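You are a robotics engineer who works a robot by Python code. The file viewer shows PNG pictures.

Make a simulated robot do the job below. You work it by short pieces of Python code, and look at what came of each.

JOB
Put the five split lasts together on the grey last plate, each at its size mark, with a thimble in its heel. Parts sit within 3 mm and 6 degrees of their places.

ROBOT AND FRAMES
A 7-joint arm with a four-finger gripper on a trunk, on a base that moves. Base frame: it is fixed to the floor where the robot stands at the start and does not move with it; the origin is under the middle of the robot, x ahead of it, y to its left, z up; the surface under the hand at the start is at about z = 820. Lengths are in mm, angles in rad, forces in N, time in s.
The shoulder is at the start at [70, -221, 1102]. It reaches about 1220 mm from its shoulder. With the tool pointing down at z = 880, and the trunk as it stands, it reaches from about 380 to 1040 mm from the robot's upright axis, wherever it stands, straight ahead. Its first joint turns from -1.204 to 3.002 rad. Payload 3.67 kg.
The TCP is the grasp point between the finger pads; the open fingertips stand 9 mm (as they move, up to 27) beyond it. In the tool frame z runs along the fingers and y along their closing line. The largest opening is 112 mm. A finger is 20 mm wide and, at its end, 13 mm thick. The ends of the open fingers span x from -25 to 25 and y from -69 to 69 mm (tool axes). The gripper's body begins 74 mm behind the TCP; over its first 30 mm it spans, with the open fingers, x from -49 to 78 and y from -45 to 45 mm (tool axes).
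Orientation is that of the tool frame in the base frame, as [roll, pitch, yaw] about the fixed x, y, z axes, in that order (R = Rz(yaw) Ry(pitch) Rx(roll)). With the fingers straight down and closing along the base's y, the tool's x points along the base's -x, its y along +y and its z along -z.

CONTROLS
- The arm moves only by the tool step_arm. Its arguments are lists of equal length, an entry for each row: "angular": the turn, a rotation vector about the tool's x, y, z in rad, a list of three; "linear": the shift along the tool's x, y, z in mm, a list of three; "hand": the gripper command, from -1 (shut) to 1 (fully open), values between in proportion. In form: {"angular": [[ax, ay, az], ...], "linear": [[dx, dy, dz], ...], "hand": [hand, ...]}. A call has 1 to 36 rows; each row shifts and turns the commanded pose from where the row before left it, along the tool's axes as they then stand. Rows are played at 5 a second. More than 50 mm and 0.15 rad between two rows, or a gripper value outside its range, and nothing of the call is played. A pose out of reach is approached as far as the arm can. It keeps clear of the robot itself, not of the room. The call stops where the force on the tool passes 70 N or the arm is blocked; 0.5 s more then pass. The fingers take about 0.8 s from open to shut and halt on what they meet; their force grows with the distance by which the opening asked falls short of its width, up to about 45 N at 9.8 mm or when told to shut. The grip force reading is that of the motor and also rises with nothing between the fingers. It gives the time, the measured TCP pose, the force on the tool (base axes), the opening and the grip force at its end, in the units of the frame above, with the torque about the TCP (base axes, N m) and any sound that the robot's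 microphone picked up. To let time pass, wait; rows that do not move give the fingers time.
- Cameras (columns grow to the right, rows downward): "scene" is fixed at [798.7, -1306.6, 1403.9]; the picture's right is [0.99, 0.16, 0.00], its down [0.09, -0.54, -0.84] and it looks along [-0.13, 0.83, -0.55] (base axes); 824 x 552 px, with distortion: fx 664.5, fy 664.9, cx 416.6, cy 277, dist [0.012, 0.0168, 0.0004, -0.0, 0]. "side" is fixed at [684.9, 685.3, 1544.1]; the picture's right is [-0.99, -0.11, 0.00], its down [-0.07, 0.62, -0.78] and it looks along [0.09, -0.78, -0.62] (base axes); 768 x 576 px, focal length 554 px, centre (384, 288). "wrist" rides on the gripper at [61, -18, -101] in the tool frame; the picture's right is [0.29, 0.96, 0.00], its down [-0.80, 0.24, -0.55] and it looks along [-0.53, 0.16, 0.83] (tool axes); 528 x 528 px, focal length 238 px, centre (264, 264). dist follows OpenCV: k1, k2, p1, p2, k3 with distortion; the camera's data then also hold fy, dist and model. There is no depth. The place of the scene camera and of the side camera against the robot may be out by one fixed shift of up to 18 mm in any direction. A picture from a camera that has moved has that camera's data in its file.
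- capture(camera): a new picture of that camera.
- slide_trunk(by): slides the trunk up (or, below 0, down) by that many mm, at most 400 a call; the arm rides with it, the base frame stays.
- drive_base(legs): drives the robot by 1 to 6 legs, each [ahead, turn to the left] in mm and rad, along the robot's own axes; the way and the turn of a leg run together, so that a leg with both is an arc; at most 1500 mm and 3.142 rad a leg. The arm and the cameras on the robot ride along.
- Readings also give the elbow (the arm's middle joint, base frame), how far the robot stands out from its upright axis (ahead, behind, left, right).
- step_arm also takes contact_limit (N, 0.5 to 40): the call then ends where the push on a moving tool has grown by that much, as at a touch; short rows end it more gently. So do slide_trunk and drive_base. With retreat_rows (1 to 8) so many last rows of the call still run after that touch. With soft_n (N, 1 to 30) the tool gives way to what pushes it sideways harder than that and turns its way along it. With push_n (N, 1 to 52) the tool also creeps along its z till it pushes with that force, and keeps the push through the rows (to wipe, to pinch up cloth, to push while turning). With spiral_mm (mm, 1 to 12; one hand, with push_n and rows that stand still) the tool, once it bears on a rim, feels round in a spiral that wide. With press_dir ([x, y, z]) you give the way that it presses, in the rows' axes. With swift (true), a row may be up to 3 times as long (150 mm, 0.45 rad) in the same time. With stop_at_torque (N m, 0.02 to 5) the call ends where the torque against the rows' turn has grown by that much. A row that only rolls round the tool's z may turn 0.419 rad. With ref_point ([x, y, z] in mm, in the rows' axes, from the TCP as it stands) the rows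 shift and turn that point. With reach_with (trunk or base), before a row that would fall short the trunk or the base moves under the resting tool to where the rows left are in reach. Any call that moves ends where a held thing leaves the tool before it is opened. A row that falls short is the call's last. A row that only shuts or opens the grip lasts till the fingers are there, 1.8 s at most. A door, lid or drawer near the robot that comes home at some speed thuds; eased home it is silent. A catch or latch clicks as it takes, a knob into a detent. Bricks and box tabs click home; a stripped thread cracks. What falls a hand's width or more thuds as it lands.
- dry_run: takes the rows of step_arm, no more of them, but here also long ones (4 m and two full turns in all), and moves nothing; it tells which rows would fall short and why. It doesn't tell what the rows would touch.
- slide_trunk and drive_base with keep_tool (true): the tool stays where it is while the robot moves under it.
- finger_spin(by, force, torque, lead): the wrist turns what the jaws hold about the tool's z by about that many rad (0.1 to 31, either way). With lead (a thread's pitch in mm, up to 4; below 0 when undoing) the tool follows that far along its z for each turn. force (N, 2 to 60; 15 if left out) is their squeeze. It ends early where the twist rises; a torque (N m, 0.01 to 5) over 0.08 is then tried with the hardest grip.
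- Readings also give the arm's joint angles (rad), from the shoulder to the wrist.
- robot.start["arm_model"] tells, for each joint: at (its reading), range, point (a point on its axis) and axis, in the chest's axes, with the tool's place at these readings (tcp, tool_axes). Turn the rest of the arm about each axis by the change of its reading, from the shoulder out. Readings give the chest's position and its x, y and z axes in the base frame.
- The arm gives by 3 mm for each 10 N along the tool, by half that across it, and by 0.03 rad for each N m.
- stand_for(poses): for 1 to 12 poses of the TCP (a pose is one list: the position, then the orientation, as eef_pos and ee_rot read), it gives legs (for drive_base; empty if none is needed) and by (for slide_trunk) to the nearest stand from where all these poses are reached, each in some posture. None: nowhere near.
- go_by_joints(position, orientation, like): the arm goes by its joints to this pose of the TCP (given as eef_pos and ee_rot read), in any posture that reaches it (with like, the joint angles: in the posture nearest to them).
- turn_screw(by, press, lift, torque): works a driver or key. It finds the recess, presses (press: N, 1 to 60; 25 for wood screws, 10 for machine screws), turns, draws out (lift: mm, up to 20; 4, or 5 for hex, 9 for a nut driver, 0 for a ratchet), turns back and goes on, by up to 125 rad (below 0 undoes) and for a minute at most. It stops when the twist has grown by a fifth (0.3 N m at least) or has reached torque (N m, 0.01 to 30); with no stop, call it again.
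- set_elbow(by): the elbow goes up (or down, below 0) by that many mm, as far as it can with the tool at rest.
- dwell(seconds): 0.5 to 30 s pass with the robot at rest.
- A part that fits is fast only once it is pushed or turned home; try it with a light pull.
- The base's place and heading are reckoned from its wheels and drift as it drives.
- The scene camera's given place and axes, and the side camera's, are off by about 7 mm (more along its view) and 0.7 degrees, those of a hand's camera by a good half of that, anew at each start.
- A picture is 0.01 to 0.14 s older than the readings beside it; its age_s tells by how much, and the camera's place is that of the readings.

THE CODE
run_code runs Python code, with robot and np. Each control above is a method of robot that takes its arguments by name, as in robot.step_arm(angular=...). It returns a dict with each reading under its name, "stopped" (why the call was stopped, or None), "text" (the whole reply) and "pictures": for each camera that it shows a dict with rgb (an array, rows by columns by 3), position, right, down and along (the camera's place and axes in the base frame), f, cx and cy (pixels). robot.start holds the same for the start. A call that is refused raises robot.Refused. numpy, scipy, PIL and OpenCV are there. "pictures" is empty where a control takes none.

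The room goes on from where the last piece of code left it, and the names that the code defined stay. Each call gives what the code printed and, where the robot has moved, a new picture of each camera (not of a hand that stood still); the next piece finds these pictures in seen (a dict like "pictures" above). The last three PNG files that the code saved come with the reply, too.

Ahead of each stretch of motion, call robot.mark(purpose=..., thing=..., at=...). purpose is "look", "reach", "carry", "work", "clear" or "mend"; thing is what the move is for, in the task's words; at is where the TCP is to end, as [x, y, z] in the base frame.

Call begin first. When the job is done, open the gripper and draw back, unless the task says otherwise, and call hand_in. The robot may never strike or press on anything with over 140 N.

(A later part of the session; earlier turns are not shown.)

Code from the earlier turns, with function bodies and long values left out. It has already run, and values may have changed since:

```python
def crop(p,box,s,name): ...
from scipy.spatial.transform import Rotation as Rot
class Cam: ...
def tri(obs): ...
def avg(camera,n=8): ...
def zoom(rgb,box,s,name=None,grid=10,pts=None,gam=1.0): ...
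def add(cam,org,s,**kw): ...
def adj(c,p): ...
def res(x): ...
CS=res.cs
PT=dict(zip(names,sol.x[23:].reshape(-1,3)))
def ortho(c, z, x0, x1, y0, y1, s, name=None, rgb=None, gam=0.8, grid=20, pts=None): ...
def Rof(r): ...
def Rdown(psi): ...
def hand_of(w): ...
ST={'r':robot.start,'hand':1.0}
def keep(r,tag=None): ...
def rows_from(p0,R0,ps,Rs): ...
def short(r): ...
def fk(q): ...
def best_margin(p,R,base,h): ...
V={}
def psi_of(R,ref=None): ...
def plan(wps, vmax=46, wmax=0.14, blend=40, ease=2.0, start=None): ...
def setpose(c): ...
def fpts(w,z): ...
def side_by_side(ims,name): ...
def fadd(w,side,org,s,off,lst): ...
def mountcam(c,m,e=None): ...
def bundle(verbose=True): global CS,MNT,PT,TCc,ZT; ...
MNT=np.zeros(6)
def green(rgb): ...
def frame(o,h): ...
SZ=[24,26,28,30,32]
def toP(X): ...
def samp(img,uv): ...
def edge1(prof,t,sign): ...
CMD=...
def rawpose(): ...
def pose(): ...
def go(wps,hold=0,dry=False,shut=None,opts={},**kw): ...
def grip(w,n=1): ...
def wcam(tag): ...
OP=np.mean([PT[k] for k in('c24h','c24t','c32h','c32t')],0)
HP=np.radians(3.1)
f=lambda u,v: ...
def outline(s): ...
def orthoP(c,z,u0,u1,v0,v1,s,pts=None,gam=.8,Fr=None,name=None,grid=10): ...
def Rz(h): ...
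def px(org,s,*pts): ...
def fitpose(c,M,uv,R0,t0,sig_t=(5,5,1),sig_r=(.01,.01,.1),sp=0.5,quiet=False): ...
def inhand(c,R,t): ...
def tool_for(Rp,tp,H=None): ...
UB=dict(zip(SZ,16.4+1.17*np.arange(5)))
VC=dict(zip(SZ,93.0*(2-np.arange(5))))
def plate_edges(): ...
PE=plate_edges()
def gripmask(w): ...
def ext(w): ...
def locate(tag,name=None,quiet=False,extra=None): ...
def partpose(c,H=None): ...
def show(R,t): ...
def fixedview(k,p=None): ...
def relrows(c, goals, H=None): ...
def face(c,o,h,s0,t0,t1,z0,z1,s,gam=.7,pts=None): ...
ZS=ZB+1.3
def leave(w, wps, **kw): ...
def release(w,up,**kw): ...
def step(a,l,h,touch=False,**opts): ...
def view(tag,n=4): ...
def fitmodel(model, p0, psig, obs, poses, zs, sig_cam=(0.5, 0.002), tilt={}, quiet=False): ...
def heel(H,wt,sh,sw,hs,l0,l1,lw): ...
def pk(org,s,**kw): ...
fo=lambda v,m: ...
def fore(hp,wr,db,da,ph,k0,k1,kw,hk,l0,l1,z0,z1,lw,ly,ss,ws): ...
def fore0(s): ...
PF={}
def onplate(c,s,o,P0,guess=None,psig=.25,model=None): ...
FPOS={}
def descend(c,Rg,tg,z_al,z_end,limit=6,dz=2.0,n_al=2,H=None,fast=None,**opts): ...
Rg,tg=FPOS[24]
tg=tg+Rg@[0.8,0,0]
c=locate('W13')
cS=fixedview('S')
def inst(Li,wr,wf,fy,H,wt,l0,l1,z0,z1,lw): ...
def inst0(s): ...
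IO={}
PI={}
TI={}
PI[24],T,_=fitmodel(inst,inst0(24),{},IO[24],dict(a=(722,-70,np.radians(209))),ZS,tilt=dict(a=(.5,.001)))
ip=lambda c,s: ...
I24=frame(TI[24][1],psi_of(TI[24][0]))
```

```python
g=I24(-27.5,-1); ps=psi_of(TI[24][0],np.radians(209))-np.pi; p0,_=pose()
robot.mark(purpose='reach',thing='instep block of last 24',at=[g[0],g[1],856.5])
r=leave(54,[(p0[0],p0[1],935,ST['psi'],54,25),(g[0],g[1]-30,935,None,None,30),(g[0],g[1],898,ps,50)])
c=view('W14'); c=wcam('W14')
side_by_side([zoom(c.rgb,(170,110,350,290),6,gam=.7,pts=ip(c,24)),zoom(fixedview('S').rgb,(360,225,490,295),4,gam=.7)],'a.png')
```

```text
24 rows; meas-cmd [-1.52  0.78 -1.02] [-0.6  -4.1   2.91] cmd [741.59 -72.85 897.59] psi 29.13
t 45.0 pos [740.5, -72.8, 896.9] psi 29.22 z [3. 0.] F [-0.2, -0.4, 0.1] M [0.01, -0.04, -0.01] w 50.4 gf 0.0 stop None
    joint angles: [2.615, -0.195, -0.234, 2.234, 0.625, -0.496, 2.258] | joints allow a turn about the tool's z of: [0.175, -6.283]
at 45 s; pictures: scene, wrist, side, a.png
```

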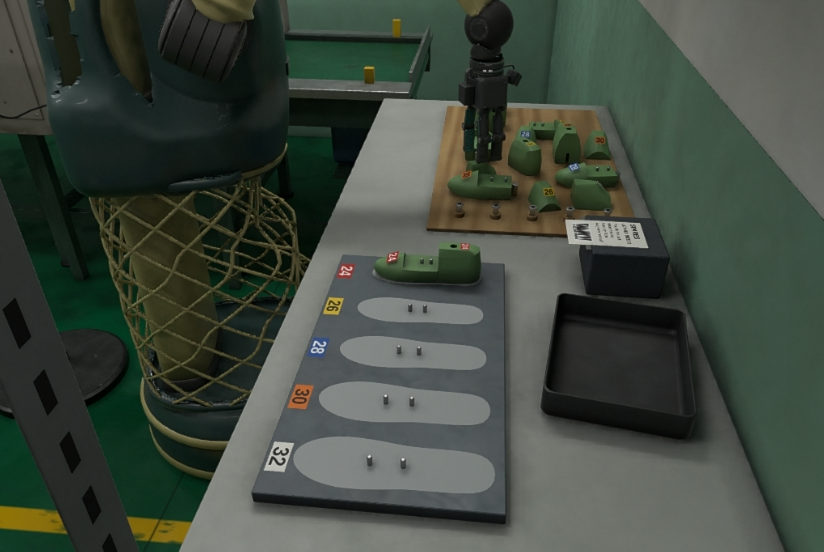

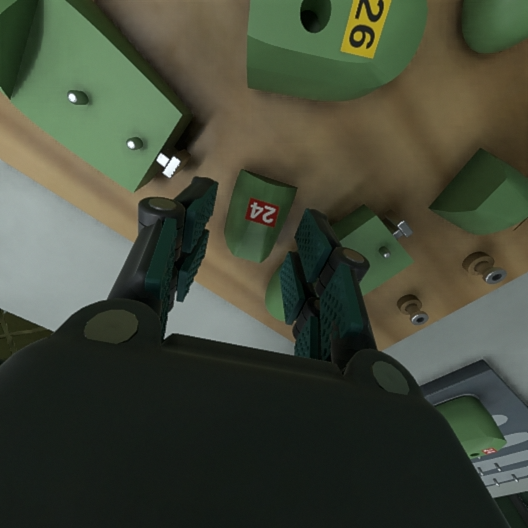

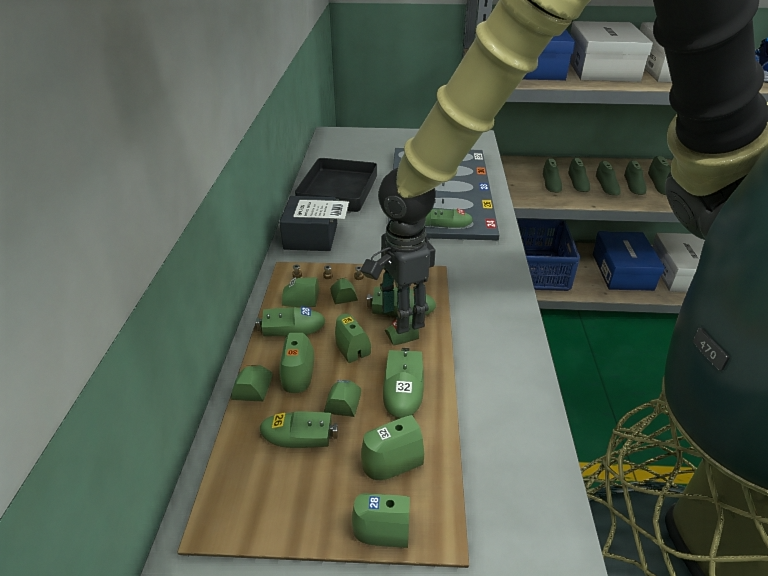

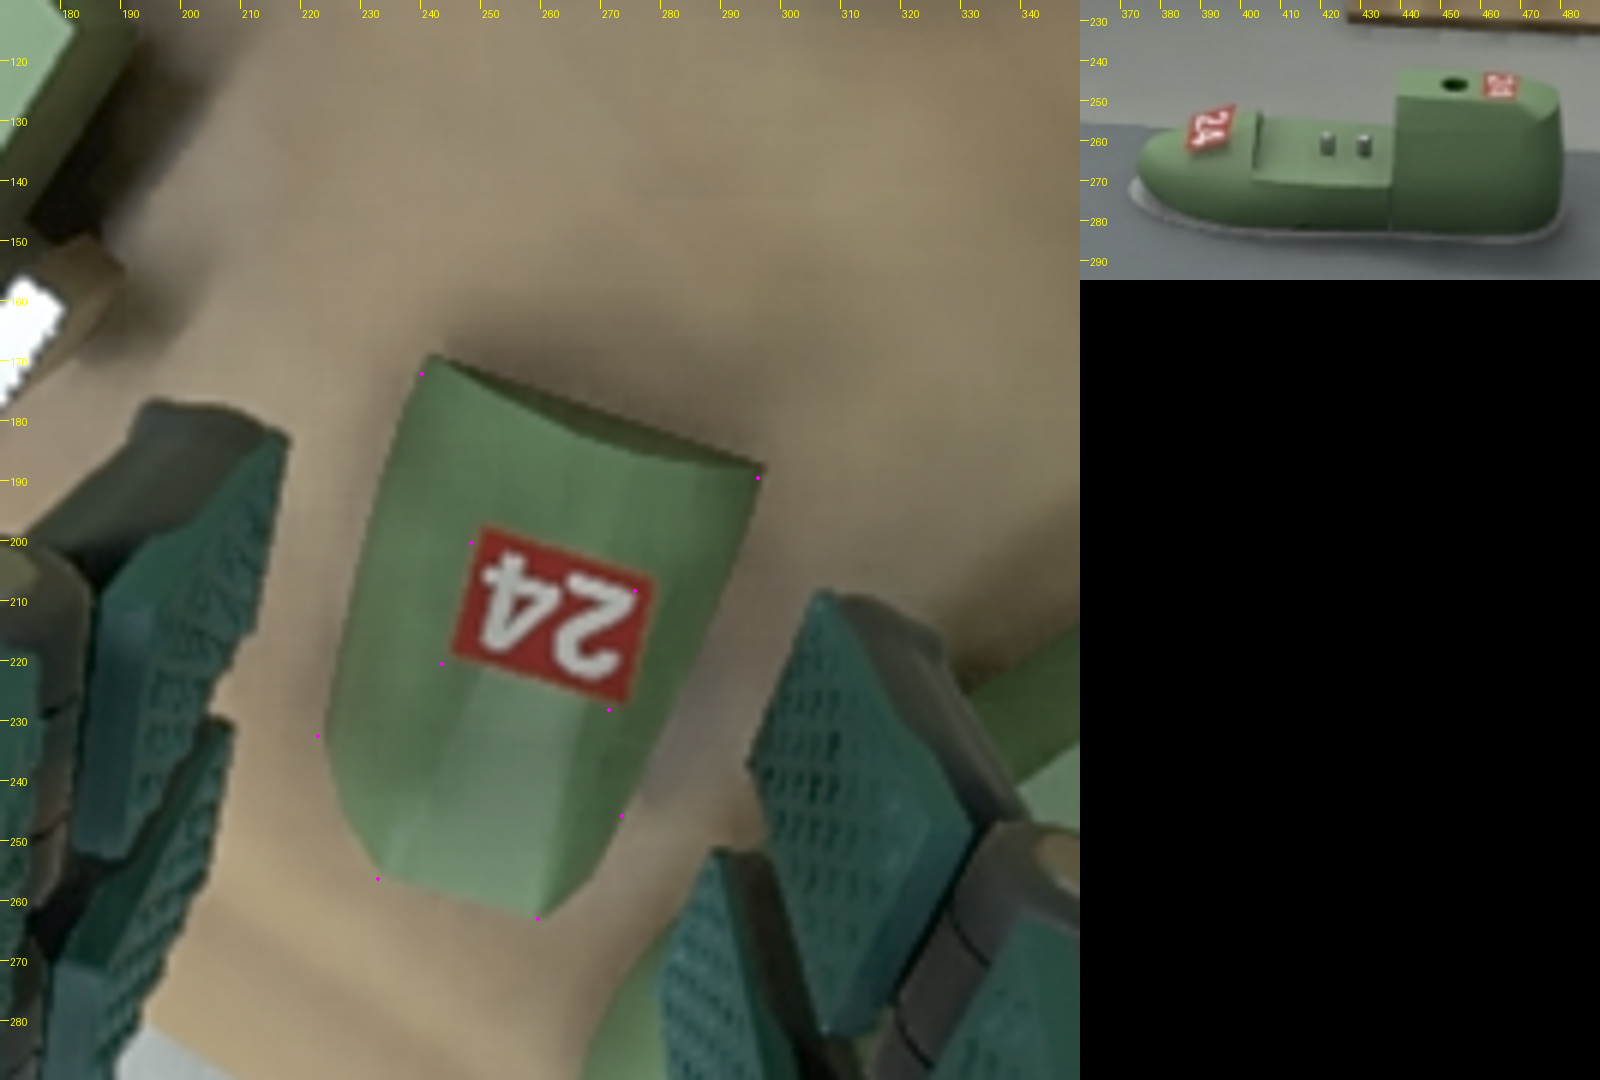

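```python
zoom(c.rgb,(0,60,220,210),7,'a.png',gam=.7)
zoom(c.rgb,(340,130,528,340),7,'b.png',gam=.7)
zoom(V['W11'].rgb,(360,180,528,400),6,'c.png',gam=.7)
```

```text
at 45 s; pictures: a.png, b.png, c.png
```

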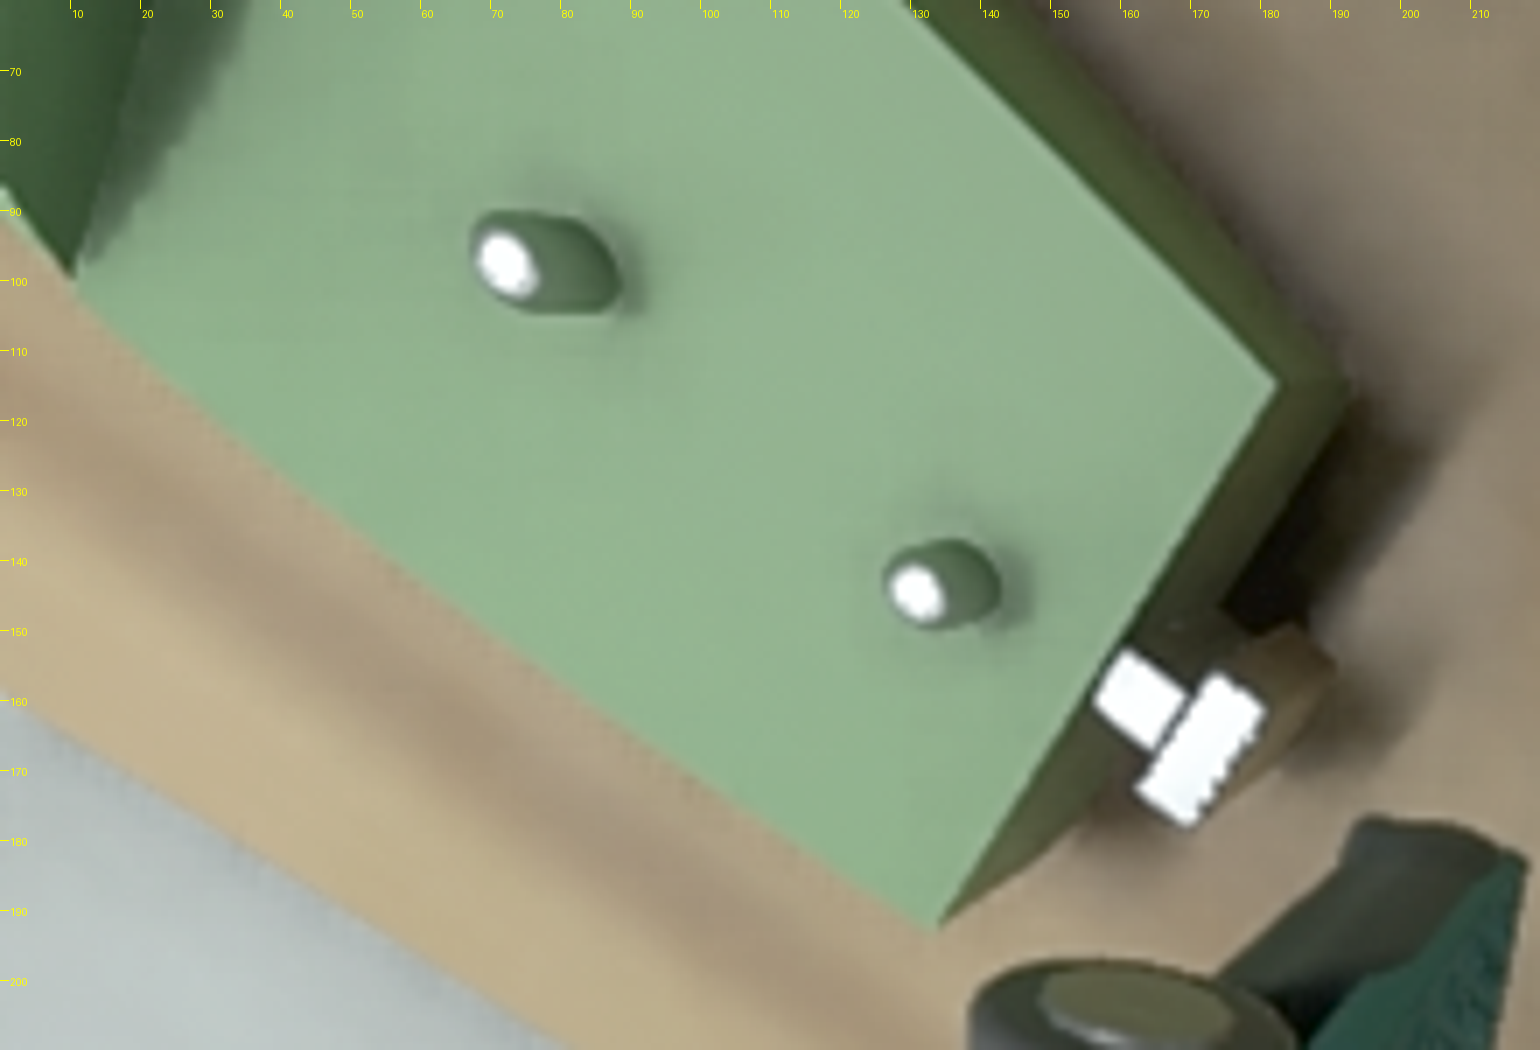

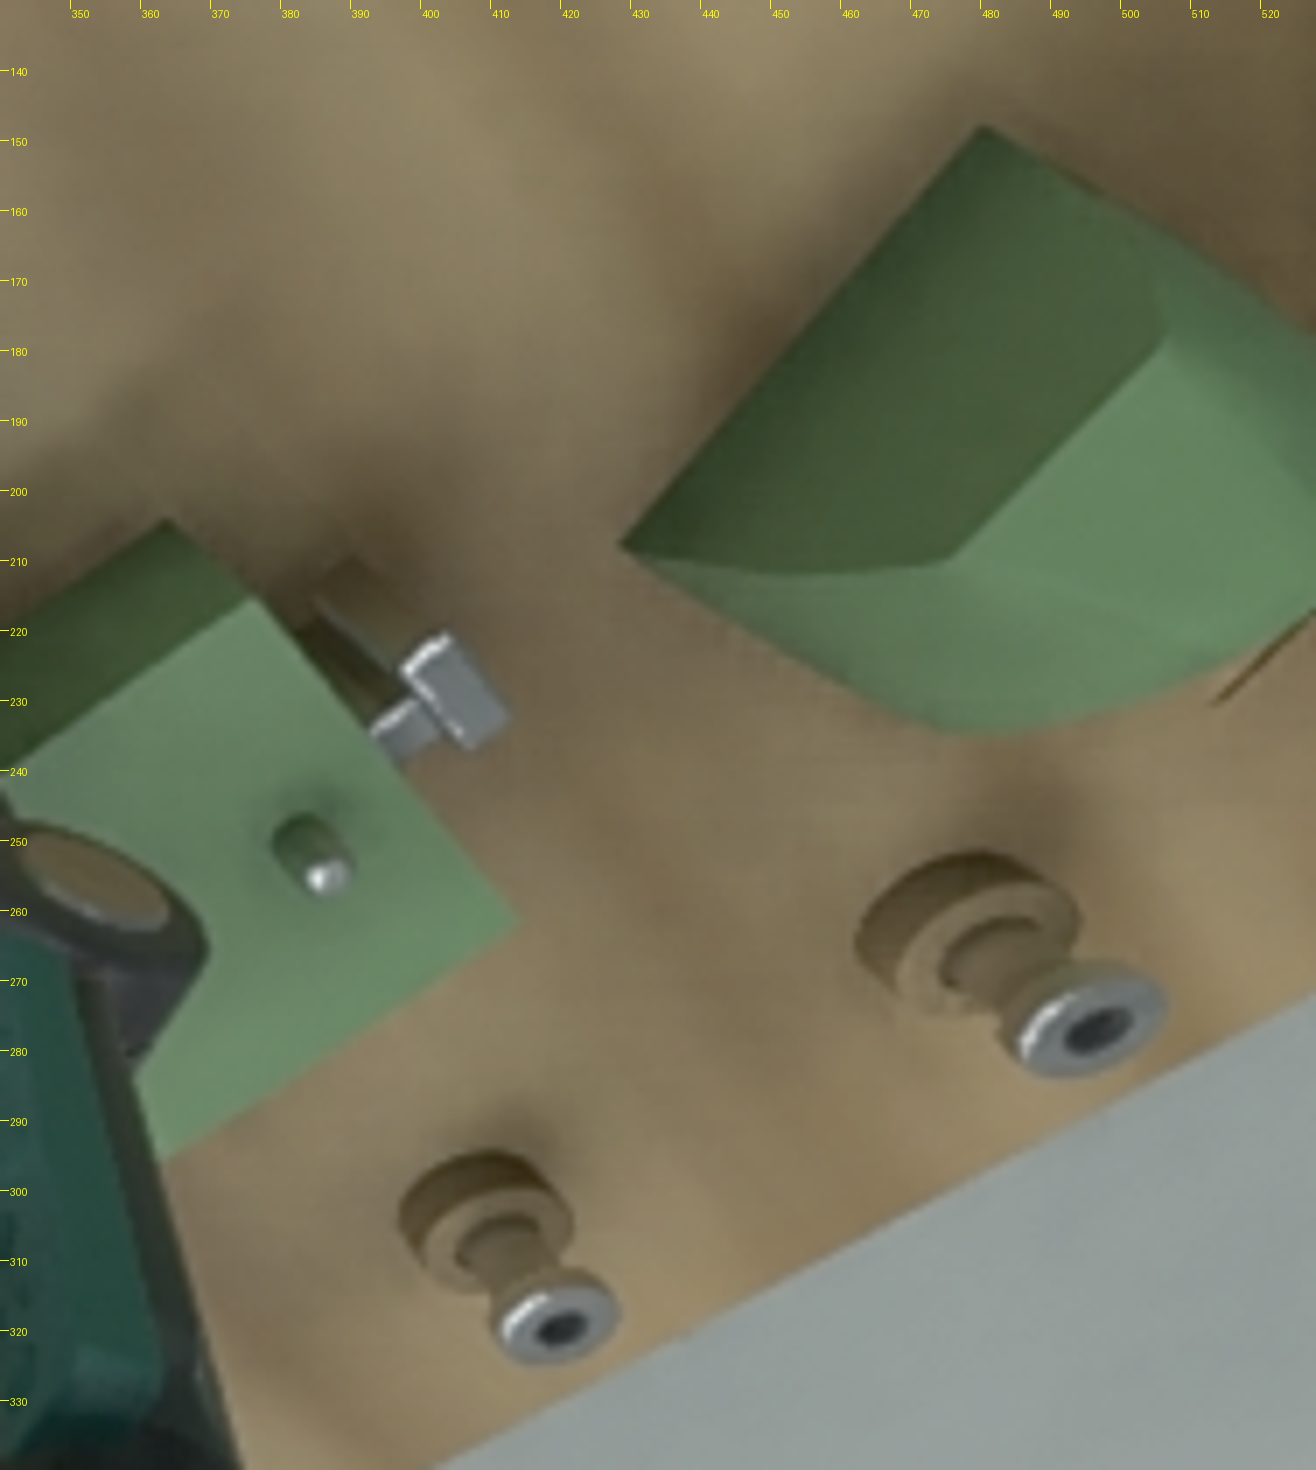

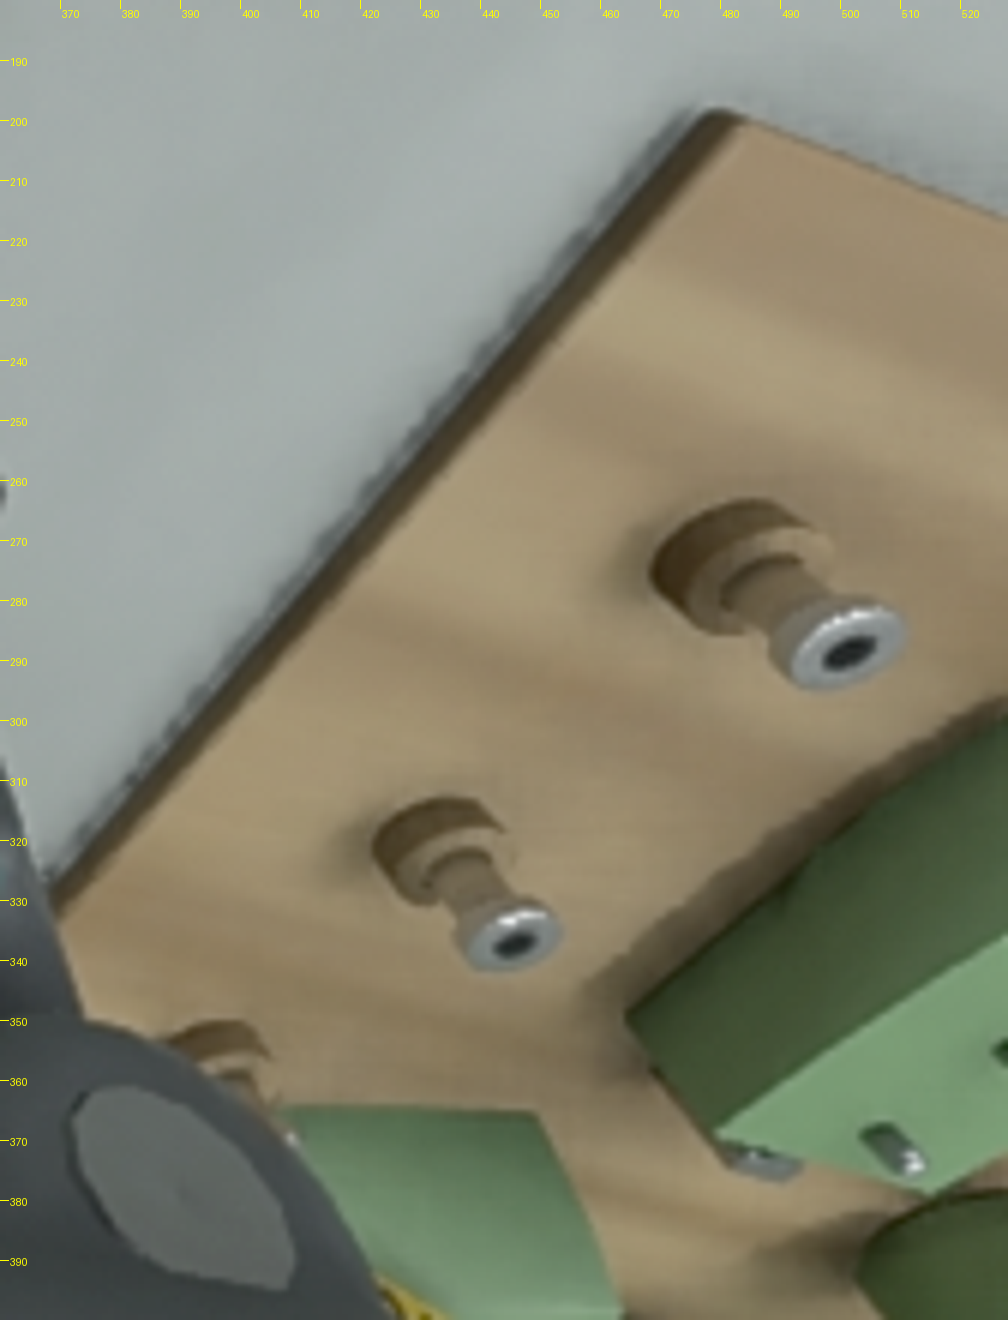

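```python
add('W14',(0,60),7,f32a=(505,263),f32b=(917,594),f32l=(1278,383),f32r=(935,932))
add('D',(220,330),7,f32l=(1184,141),f32r=(1414,151))
add('S',(435,75),8,f32r=(242,588),f32l=(466,592))
add('W14',(340,130),7,f30l=(253,595),f30r=(520,918),f30b=(326,878),t2=(562,1328),t3=(1098,1029),i26a=(617,545),i26b=(984,123),i26c=(948,560),i26d=(1167,340))
add('D',(245,255),7,i26a=(790,319),i26b=(634,342),i26c=(742,231),i26d=(668,238))
add('W11',(360,180),6,t1=(849,652),t2=(514,943),b_a=(744,121),f30r=(717,1131),f30b=(912,1163))
add('W6',(0,0),3,l24a=(1047,60),l24b=(989,233),l24c=(759,146),c24t=(1217,96),b_a=(1304,838),p26a=(321,603),p26b=(327,688))
add('W9',(100,20),5,f26l=(135,167),f26r=(563,344),f26b=(321,367),f26a=(305,545),h24=(780,1023),k24a=(693,1079),k24b=(815,1114),k24c=(790,1190),k24d=(671,1154))
add('W10',(40,0),6,f26l=(77,108),f26r=(858,434),f26b=(417,480),f26a=(424,790))
for k,c in V.items():
    if hasattr(c,'fp') and k not in('W6','W7','W8'): c.tp,c.tR=c.fp,c.fR
oldPT=dict(PT); oldM=MNT.copy(); bundle(False)
ks=[k for k in oldPT if k[0] in 'cpl']; A=np.array([oldPT[k] for k in ks]); B=np.array([PT[k] for k in ks])
a=(A-A.mean(0))@[1,1j,0]; b=(B-B.mean(0))@[1,1j,0]; q=(b*a.conj()).sum()/(abs(a)**2).sum(); print('scale',abs(q),'rot',np.degrees(np.angle(q)),'shift',B.mean(0)-A.mean(0))
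for k in['t1','t2','t3','t4','t5','h26','h28','h30','h32','f26l','f26r','f30l','f30r','f32l','f32r','i26a','i26b','i26c','i26d']: print(k,PT[k],PT[k]-oldPT.get(k,PT[k]))
```

```text
mount [ 3.54  6.41 -5.87] [0.78 4.67 2.97] sd [0.45 0.25 0.93] [1.63 2.34 1.19] zplate,zboard [835.12 825.93] 1.1015290056271712 tips {60.6: np.float64(24.9), 68.6: np.float64(23.7), 89.8: np.float64(18.2), 111.8: np.float64(9.1)} [45.75  2.17 -0.29  0.37] finger rms 1.15
W0 [ 2.87 -0.36  0.01] [ 0.3  -0.4   4.54]
W1 [ 0.41 -0.34  0.89] [ 0.6  -3.66 -0.23]
W2 [-0.47 -0.17 -0.21] [-0.31  0.69  0.27]
W3 [ 0.32 -0.56  0.18] [-0.4  -0.46  0.08]
W4 [ 0.08  0.7  -0.47] [ 0.19 -0.15 -0.09]
W6 [0.24 0.87 0.23] [ 0.56  0.1  -0.66]
W9 [ 0.14  0.67 -0.02] [ 0.75 -0.27 -0.23]
W10 [-0.57 -0.13 -0.15] [-0.04 -0.1  -0.44]
W11 [-0.43  0.03  0.16] [ 0.94 -0.09  0.88]
W14 [-0.   -0.42 -0.33] [-0.37  0.26  0.34]
scale 1.0015033062677483 rot 0.11755927101470792 shift [ 1.79 -1.78 -0.97]
t1 [ 716.01 -250.28  851.17] [ 1.36 -0.39 -0.68]
t2 [ 780.86 -246.24  850.92] [ 1.21 -0.36 -1.03]
t3 [ 845.54 -242.06  851.12] [ 1.43 -0.14 -0.64]
t4 [ 910.31 -237.89  851.05] [ 1.44 -0.02 -0.64]
t5 [ 974.9  -233.86  851.33] [ 1.53  0.07 -0.58]
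h26 [823.25 -24.13 886.45] [ 0.94  0.24 -0.52]
h28 [725.5  298.93 890.34] [ 0.37  0.32 -0.29]
h30 [909.8   35.81 894.92] [ 0.84  0.27 -0.45]
h32 [724.39 189.48 898.94] [ 0.54  0.14 -0.48]
f26l [832.73 136.73 851.53] [ 0.74  0.17 -0.82]
f26r [829.43 182.89 851.25] [ 0.18  0.78 -0.54]
f30l [ 802.85 -126.04  854.05] [ 1.46 -0.01 -0.63]
f30r [ 804.76 -178.37  854.29] [ 1.03  0.05 -0.82]
f32l [758.47  -3.97 856.43] [0. 0. 0.]
f32r [701.95  -6.81 855.39] [0. 0. 0.]
i26a [ 837.04 -166.5   826.34] [0. 0. 0.]
i26b [ 878.31 -147.03  830.52] [0. 0. 0.]
i26c [ 849.11 -163.21  859.77] [0. 0. 0.]
i26d [ 867.68 -153.72  862.22] [0. 0. 0.]
at 45 s; pictures: none, as the robot has not moved
```

```python
KS=1.0015; OP=OP+np.array([1.79,-1.78,-0.97]); ZP=OP[2]; HP=HP+np.radians(0.1176); FP=frame(OP,HP); ZB=PT['b_a'][2]; ZS=827.0
PE=(PE[0]*KS,PE[1],PE[2]); UB={k:v*KS for k,v in UB.items()}; VC={k:v*KS for k,v in VC.items()}
def recam(c):
    if c.tag in CS if hasattr(c,'tag') else False: return CS[c.tag]
    return wcam(c.tag) if hasattr(c,'tag') else c
def refresh(ob): return [(CS['D'] if c.rgb.shape[1]==768 else CS['S'] if c.rgb.shape[1]==824 else recam(c),g,o) for c,g,o in ob]
for k in('W6','W11'): locate(k)
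IO[24]=refresh(IO[24])+[(CS['W14'],'a',pk((170,110),6,fr=(430,353),fl=(768,466),a=(483,525),b=(657,578),c=(627,703),d=(451,652),tl=(540,917)))]
PI[24],T,cs=fitmodel(inst,PI[24],{},IO[24],dict(a=(720,-87,np.radians(209))),ZS,tilt=dict(a=(.5,.001))); TI[24]=T['a']
I24=frame(TI[24][1],psi_of(TI[24][0])); print('tool now (vision)',cs[-1].tp,'cmd',CMD['p'])
g=I24(-27,-0.7); ps=psi_of(TI[24][0],np.radians(209))-np.pi; zg=ZS+2.5+26.3; print(g,np.degrees(ps),zg)
r=go([(g[0],g[1],885,ps,50,5),(g[0],g[1],zg,ps,50)],vmax=10,ease=1,opts=dict(contact_limit=5))
c=view('W15'); c=wcam('W15'); zoom(c.rgb,(170,130,350,320),6,'a.png',gam=.7,pts=ip(c,24))
```

```text
locate W6 n 140 shift [0.89 0.64 1.16] rot [-3.21  1.4   1.96] mad 0.12
locate W11 n 62 shift [-0.8   0.57 -0.12] rot [-0.55 -1.43  0.19] mad 0.14
{'Li': 50.68, 'wr': 21.77, 'wf': 21.25, 'fy': 1.12, 'H': 31.97, 'wt': 9.66, 'l0': 41.26, 'l1': 30.42, 'z0': 25.1, 'z1': 34.91, 'lw': 9.77}
a [719.52 -87.88 827.47] heading -151.95 tilt [-0.01 -0.  ]
  view 0 shift [ 0.31  0.09 -0.03] max res 0.7 {}
  view 1 shift [ 0.05 -0.15 -0.07] max res 1.7 {'tr': [-0.5, 1.7]}
  view 2 shift [-0.14 -0.01  0.  ] max res 0.1 {}
  view 3 shift [-0.18  0.07 -0.28] max res 0.3 {}
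tool now (vision) [740.49 -72.73 896.37] cmd [741.59 -72.85 897.59]
[743.02 -74.56 827.47] 28.054070037663465 855.8
6 rows; meas-cmd [ 0.18  0.12 -1.69] [ 0.44 -1.76  1.5 ] cmd [743.2  -74.44 854.11] psi 28.11
t 47.6 pos [742.2, -75.0, 854.0] psi 28.07 z [2. 0.] F [-0.4, -0.2, 1.4] M [0.03, 0.05, -0.01] w 50.4 gf 0.3 stop stopped in row 6: the force on the tool changed by as much as was asked; the commanded pose now lies on the row's line, as far along as the tool got
    joint angles: [2.534, -0.155, -0.216, 2.227, 0.66, -0.414, 2.241] | joints allow a turn about the tool's z of: [0.349, -6.283] | stopped in row 6: the force on the tool changed by as much as was asked; the commanded pose now lies on the row's line, as far along as the tool got
at 48 s; pictures: scene, wrist, side, a.png
```

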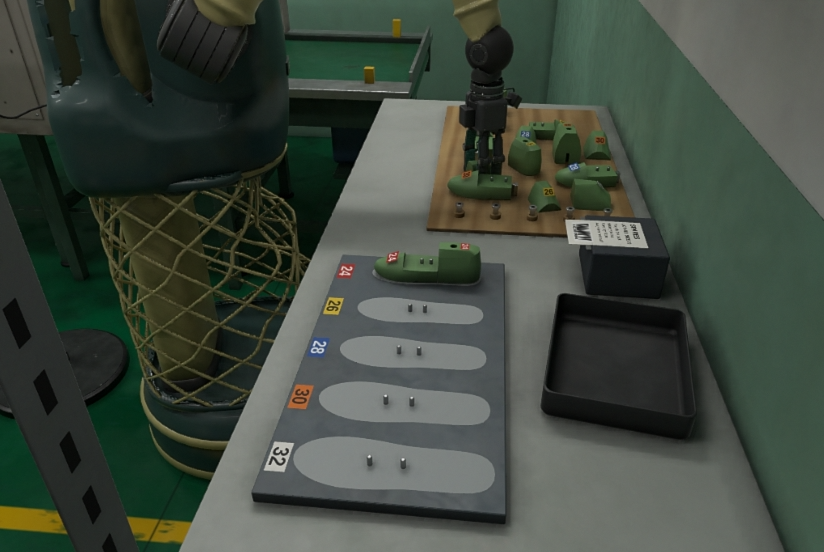

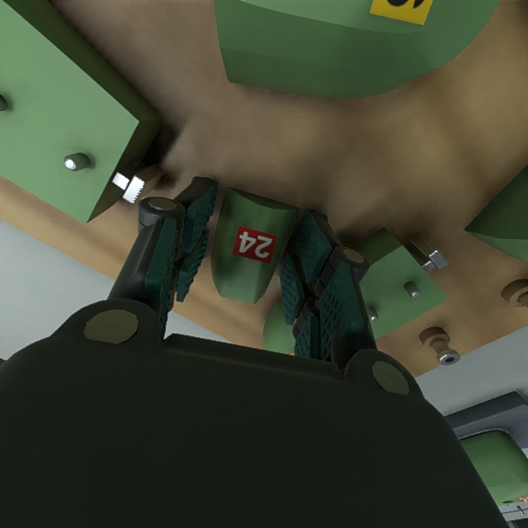

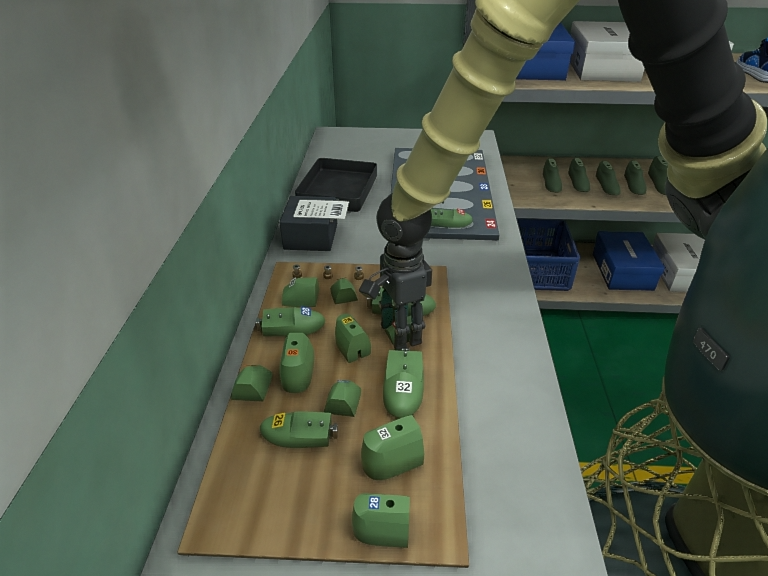

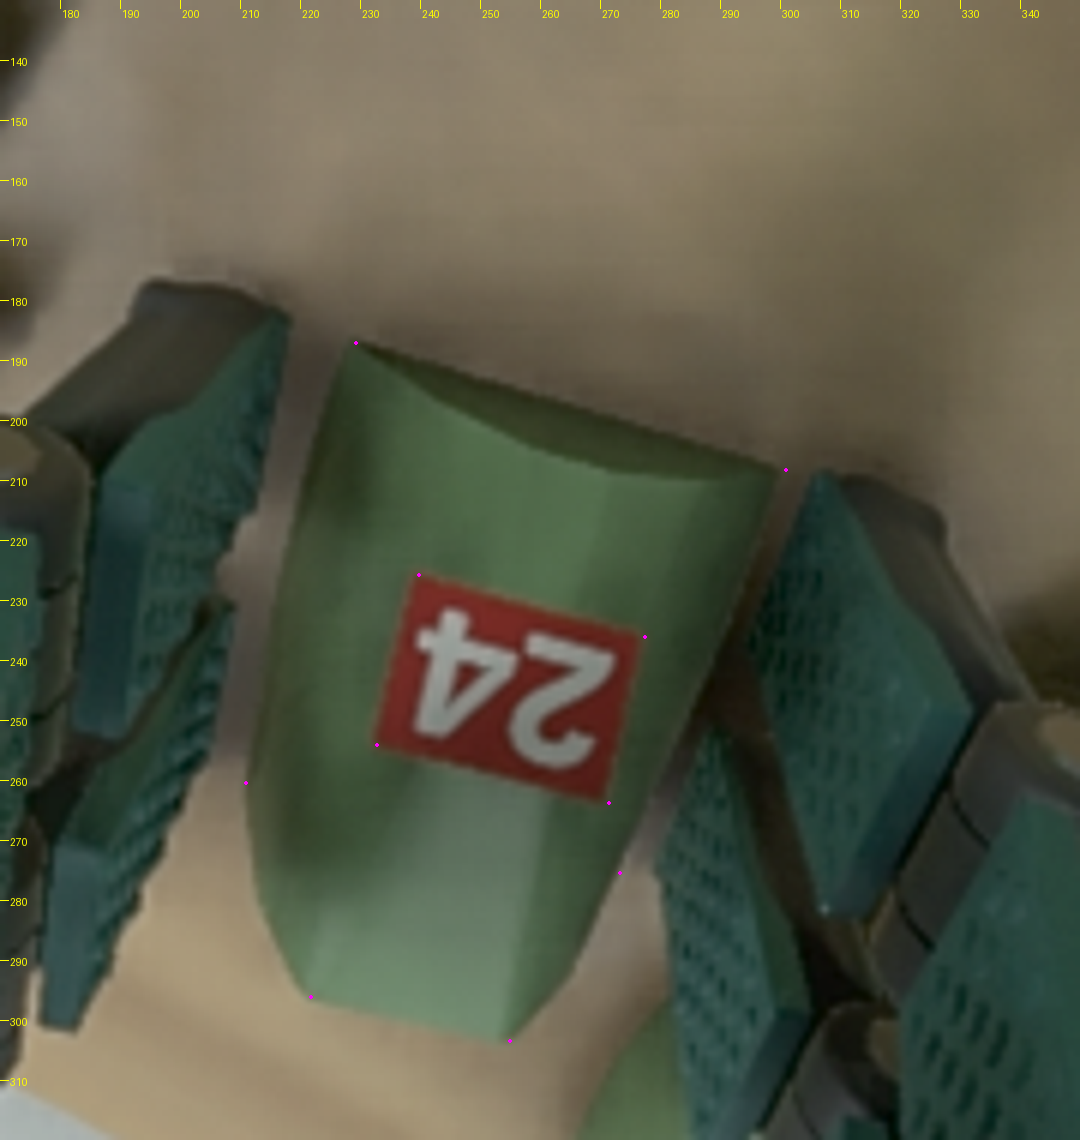

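```python
o15=pk((170,130),6,fr=(351,340),fl=(779,467),a=(414,571),b=(641,635),c=(604,803),d=(373,743),tl=(508,1043),tr=(310,997))
r=step([[0,0,0]]*2,[[0,0,-2.3],[0,0,0]],[hand_of(50),hand_of(37)])
c=view('W16'); c=wcam('W16'); zoom(c.rgb,(170,130,350,320),6,'a.png',gam=.7,pts=ip(c,24))
```

```text
2 rows; meas-cmd [-0.08 -0.74  1.66] [ 0.38 -1.35  0.87] cmd [743.16 -74.74 857.08] psi 28.13
t 48.3 pos [742.6, -75.1, 857.7] psi 28.07 z [4. 1.] F [0.3, 0.8, 0.0] M [-0.01, -0.01, 0.03] w 42.6 gf 25.3 stop None
    joint angles: [2.541, -0.157, -0.218, 2.231, 0.66, -0.417, 2.241] | joints allow a turn about the tool's z of: [0.349, -6.283]
at 48 s; pictures: scene, wrist, side, a.png
```

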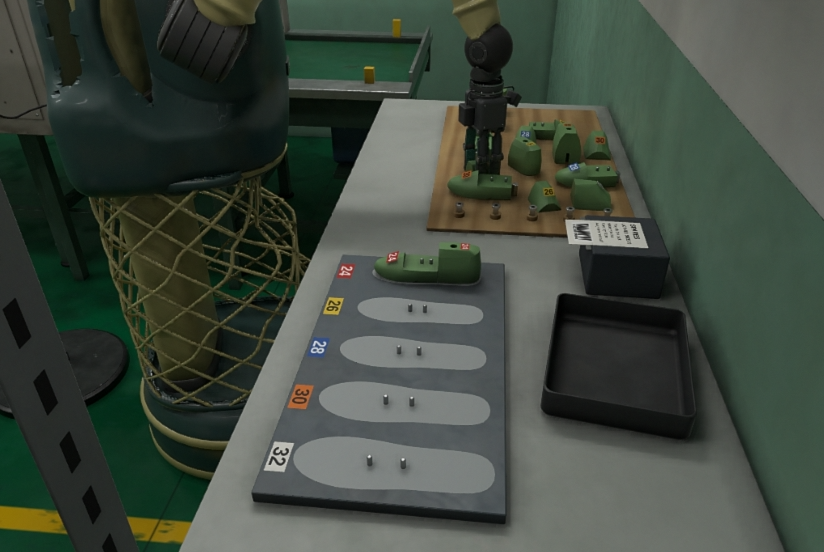

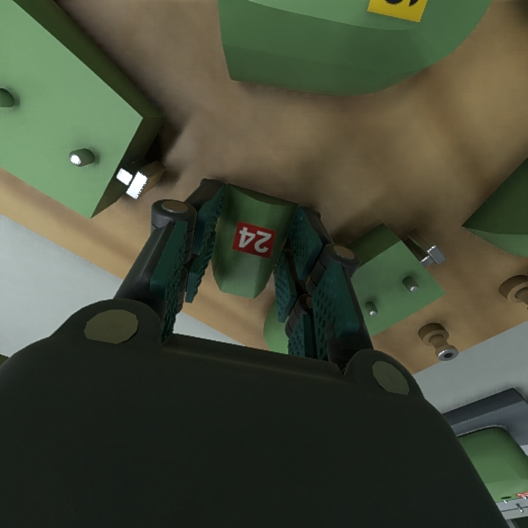

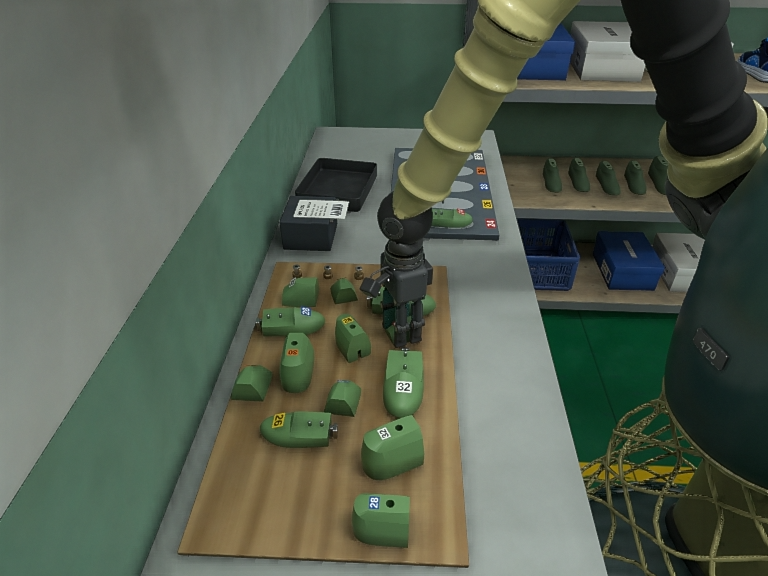

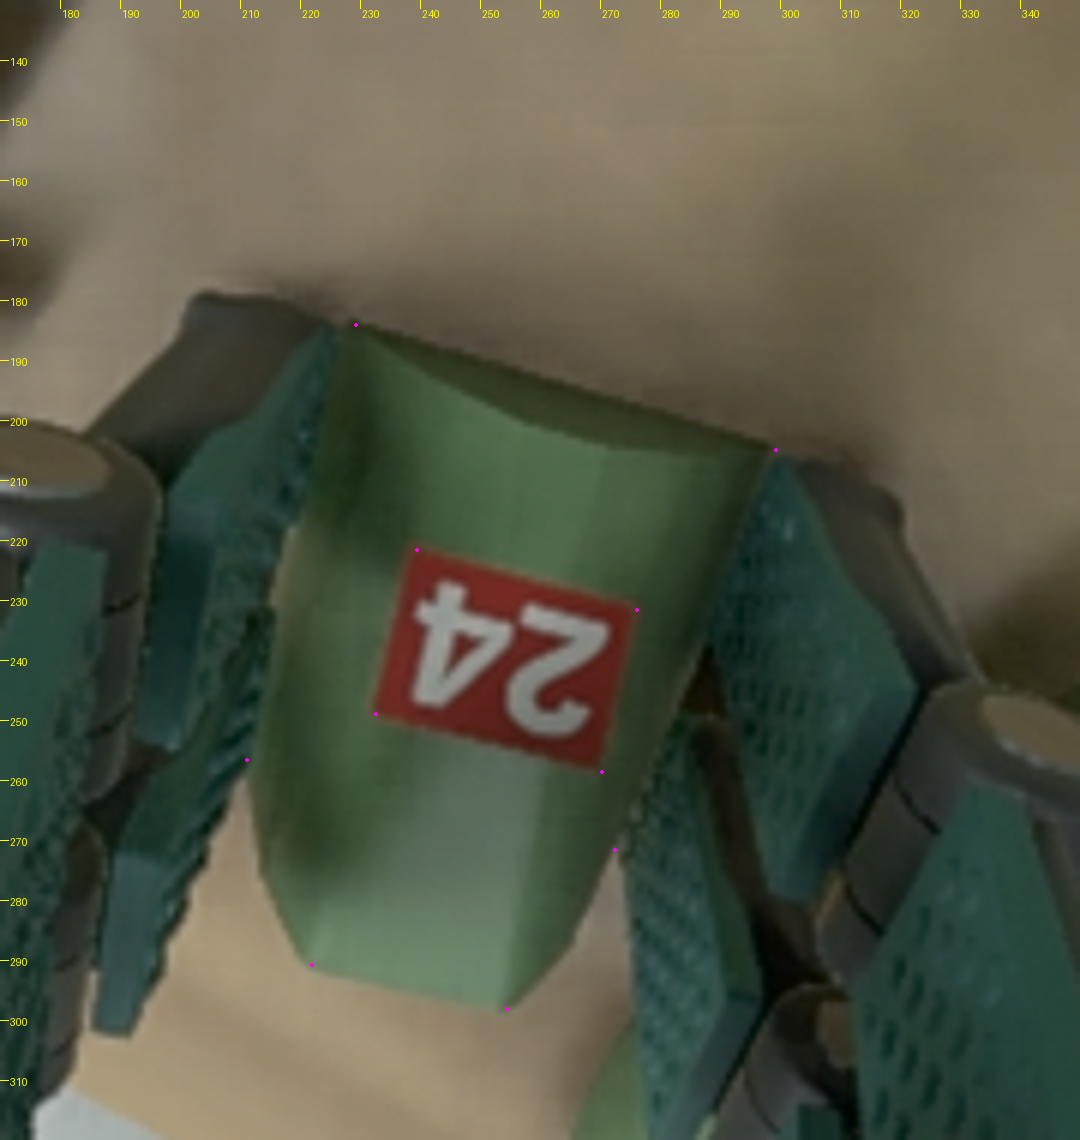

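```python
o16=pk((170,130),6,fr=(353,320),fl=(772,446),a=(412,546),b=(636,607),c=(600,772),d=(372,713),tl=(508,1013),tr=(310,967))
q=(*TI[24][1][:2],psi_of(TI[24][0]))
PI[24],T,cs=fitmodel(inst,PI[24],{},IO[24]+[(wcam('W15'),'a',o15),(wcam('W16'),'b',o16)],dict(a=q,b=q),ZS+.4,tilt=dict(a=(.5,.001),b=(.5,.01)))
HELD=inhand(cs[-1],*T['b']); print(HELD[1],np.degrees(Rot.from_matrix(HELD[0]@Rdown(np.pi)).as_rotvec()))
c13=locate('W13'); print(toP(c13.onz([[260.5,54.5],[356,96]],ZP+21.8)))
def tail(a,l,h,dz,n):
    # finish with n slow rows straight down
    return a+[[0,0,0]]*n,l+[[0,0,dz*w] for w in (np.arange(n,0,-1)+1)/((np.arange(n,0,-1)+1).sum())],h+[h[-1]]*n
def carry(wps,dz=14,n=3,**kw):
    w=list(wps[-1]); w[2]+=dz; a,l,h,Q=plan(wps[:-1]+[tuple(w)],**kw); a,l,h=tail(a,l,h,dz,n)
    if len(a)>36: raise Exception('rows %d'%len(a))
    t=robot.dry_run(angular=a,linear=l,hand=h)['text']
    if 'every row is in reach' not in t: raise Exception(t)
    return step(a,l,h)
p,Rt=tool_for(Rz(HP),FP(29.1-3.5,186.5,41)); ps=psi_of(Rt,np.pi); print(p,np.degrees(ps),Rt[:,2]); p0,_=pose()
robot.mark(purpose='carry',thing='instep block of last 24',at=[p[0]+3,p[1],p[2]-19])
r=carry([(p0[0],p0[1],925,ST['psi'],37,25),(p[0]+8,p[1]+70,948,None,None,50),(p[0],p[1],948,ps,None,15),(p[0],p[1],p[2],ps,37)])
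c=view('W17'); c=locate('W17'); R,t=partpose(c); show(R,t); zoom(c.rgb,(170,70,370,320),5,'a.png',gam=0.7,pts=c.proj(np.array(list(inst(**PI[24]).values()))@R.T+t))
```

```text
{'Li': 50.74, 'wr': 21.73, 'wf': 21.14, 'fy': 0.88, 'H': 32.21, 'wt': 9.68, 'l0': 41.18, 'l1': 30.23, 'z0': 24.71, 'z1': 34.62, 'lw': 9.85}
a [719.48 -87.84 827.46] heading -151.96 tilt [-0.01  0.  ]
b [719.82 -87.71 827.65] heading -151.66 tilt [-0.16  0.16]
  view 0 shift [ 0.22  0.13 -0.07] max res 0.7 {}
  view 1 shift [ 0.03 -0.11 -0.05] max res 1.8 {'tr': [-0.5, 1.8]}
  view 2 shift [-0.17  0.03  0.11] max res 0.2 {}
  view 3 shift [-0.2   0.18 -0.13] max res 0.4 {}
  view 4 shift [ 0.12 -0.24  0.09] max res 0.5 {}
  view 5 shift [-0.   -0.   -0.25] max res 0.3 {}
[-26.51   0.05  30.12] [-0.19 -0.06 -0.19]
locate W13 n 47 shift [-0.02 -0.15 -0.86] rot [ 1.22 -0.65 -0.13] mad 0.11
[[-22.48 166.11]
 [-23.12 207.91]]
[ 677.05 -467.98  906.32] 183.02515804066485 [-0. -0. -1.]
26 rows; meas-cmd [ 1.07 -1.03  1.18] [-5.49 -3.65  0.63] cmd [ 677.48 -468.39  906.79] psi 183.04
t 53.8 pos [678.8, -469.7, 907.7] psi -176.87 z [ 4. -6.] F [-0.1, -0.1, -0.7] M [-0.03, 0.02, 0.02] w 42.6 gf 25.0 stop None
    joint angles: [2.871, 0.417, -0.82, 2.194, -0.166, -0.459, -0.499] | joints allow a turn about the tool's z of: [4.712, -2.618]
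locate W17 n 125 shift [-0.39  0.15 -0.01] rot [-1.52 -1.23 -1.4 ] mad 0.09
part at plate uv [ 26.37 185.49] z 42.29 rot deg [-0.13 -0.26 -0.05]
at 54 s; pictures: scene, wrist, side, a.png
```

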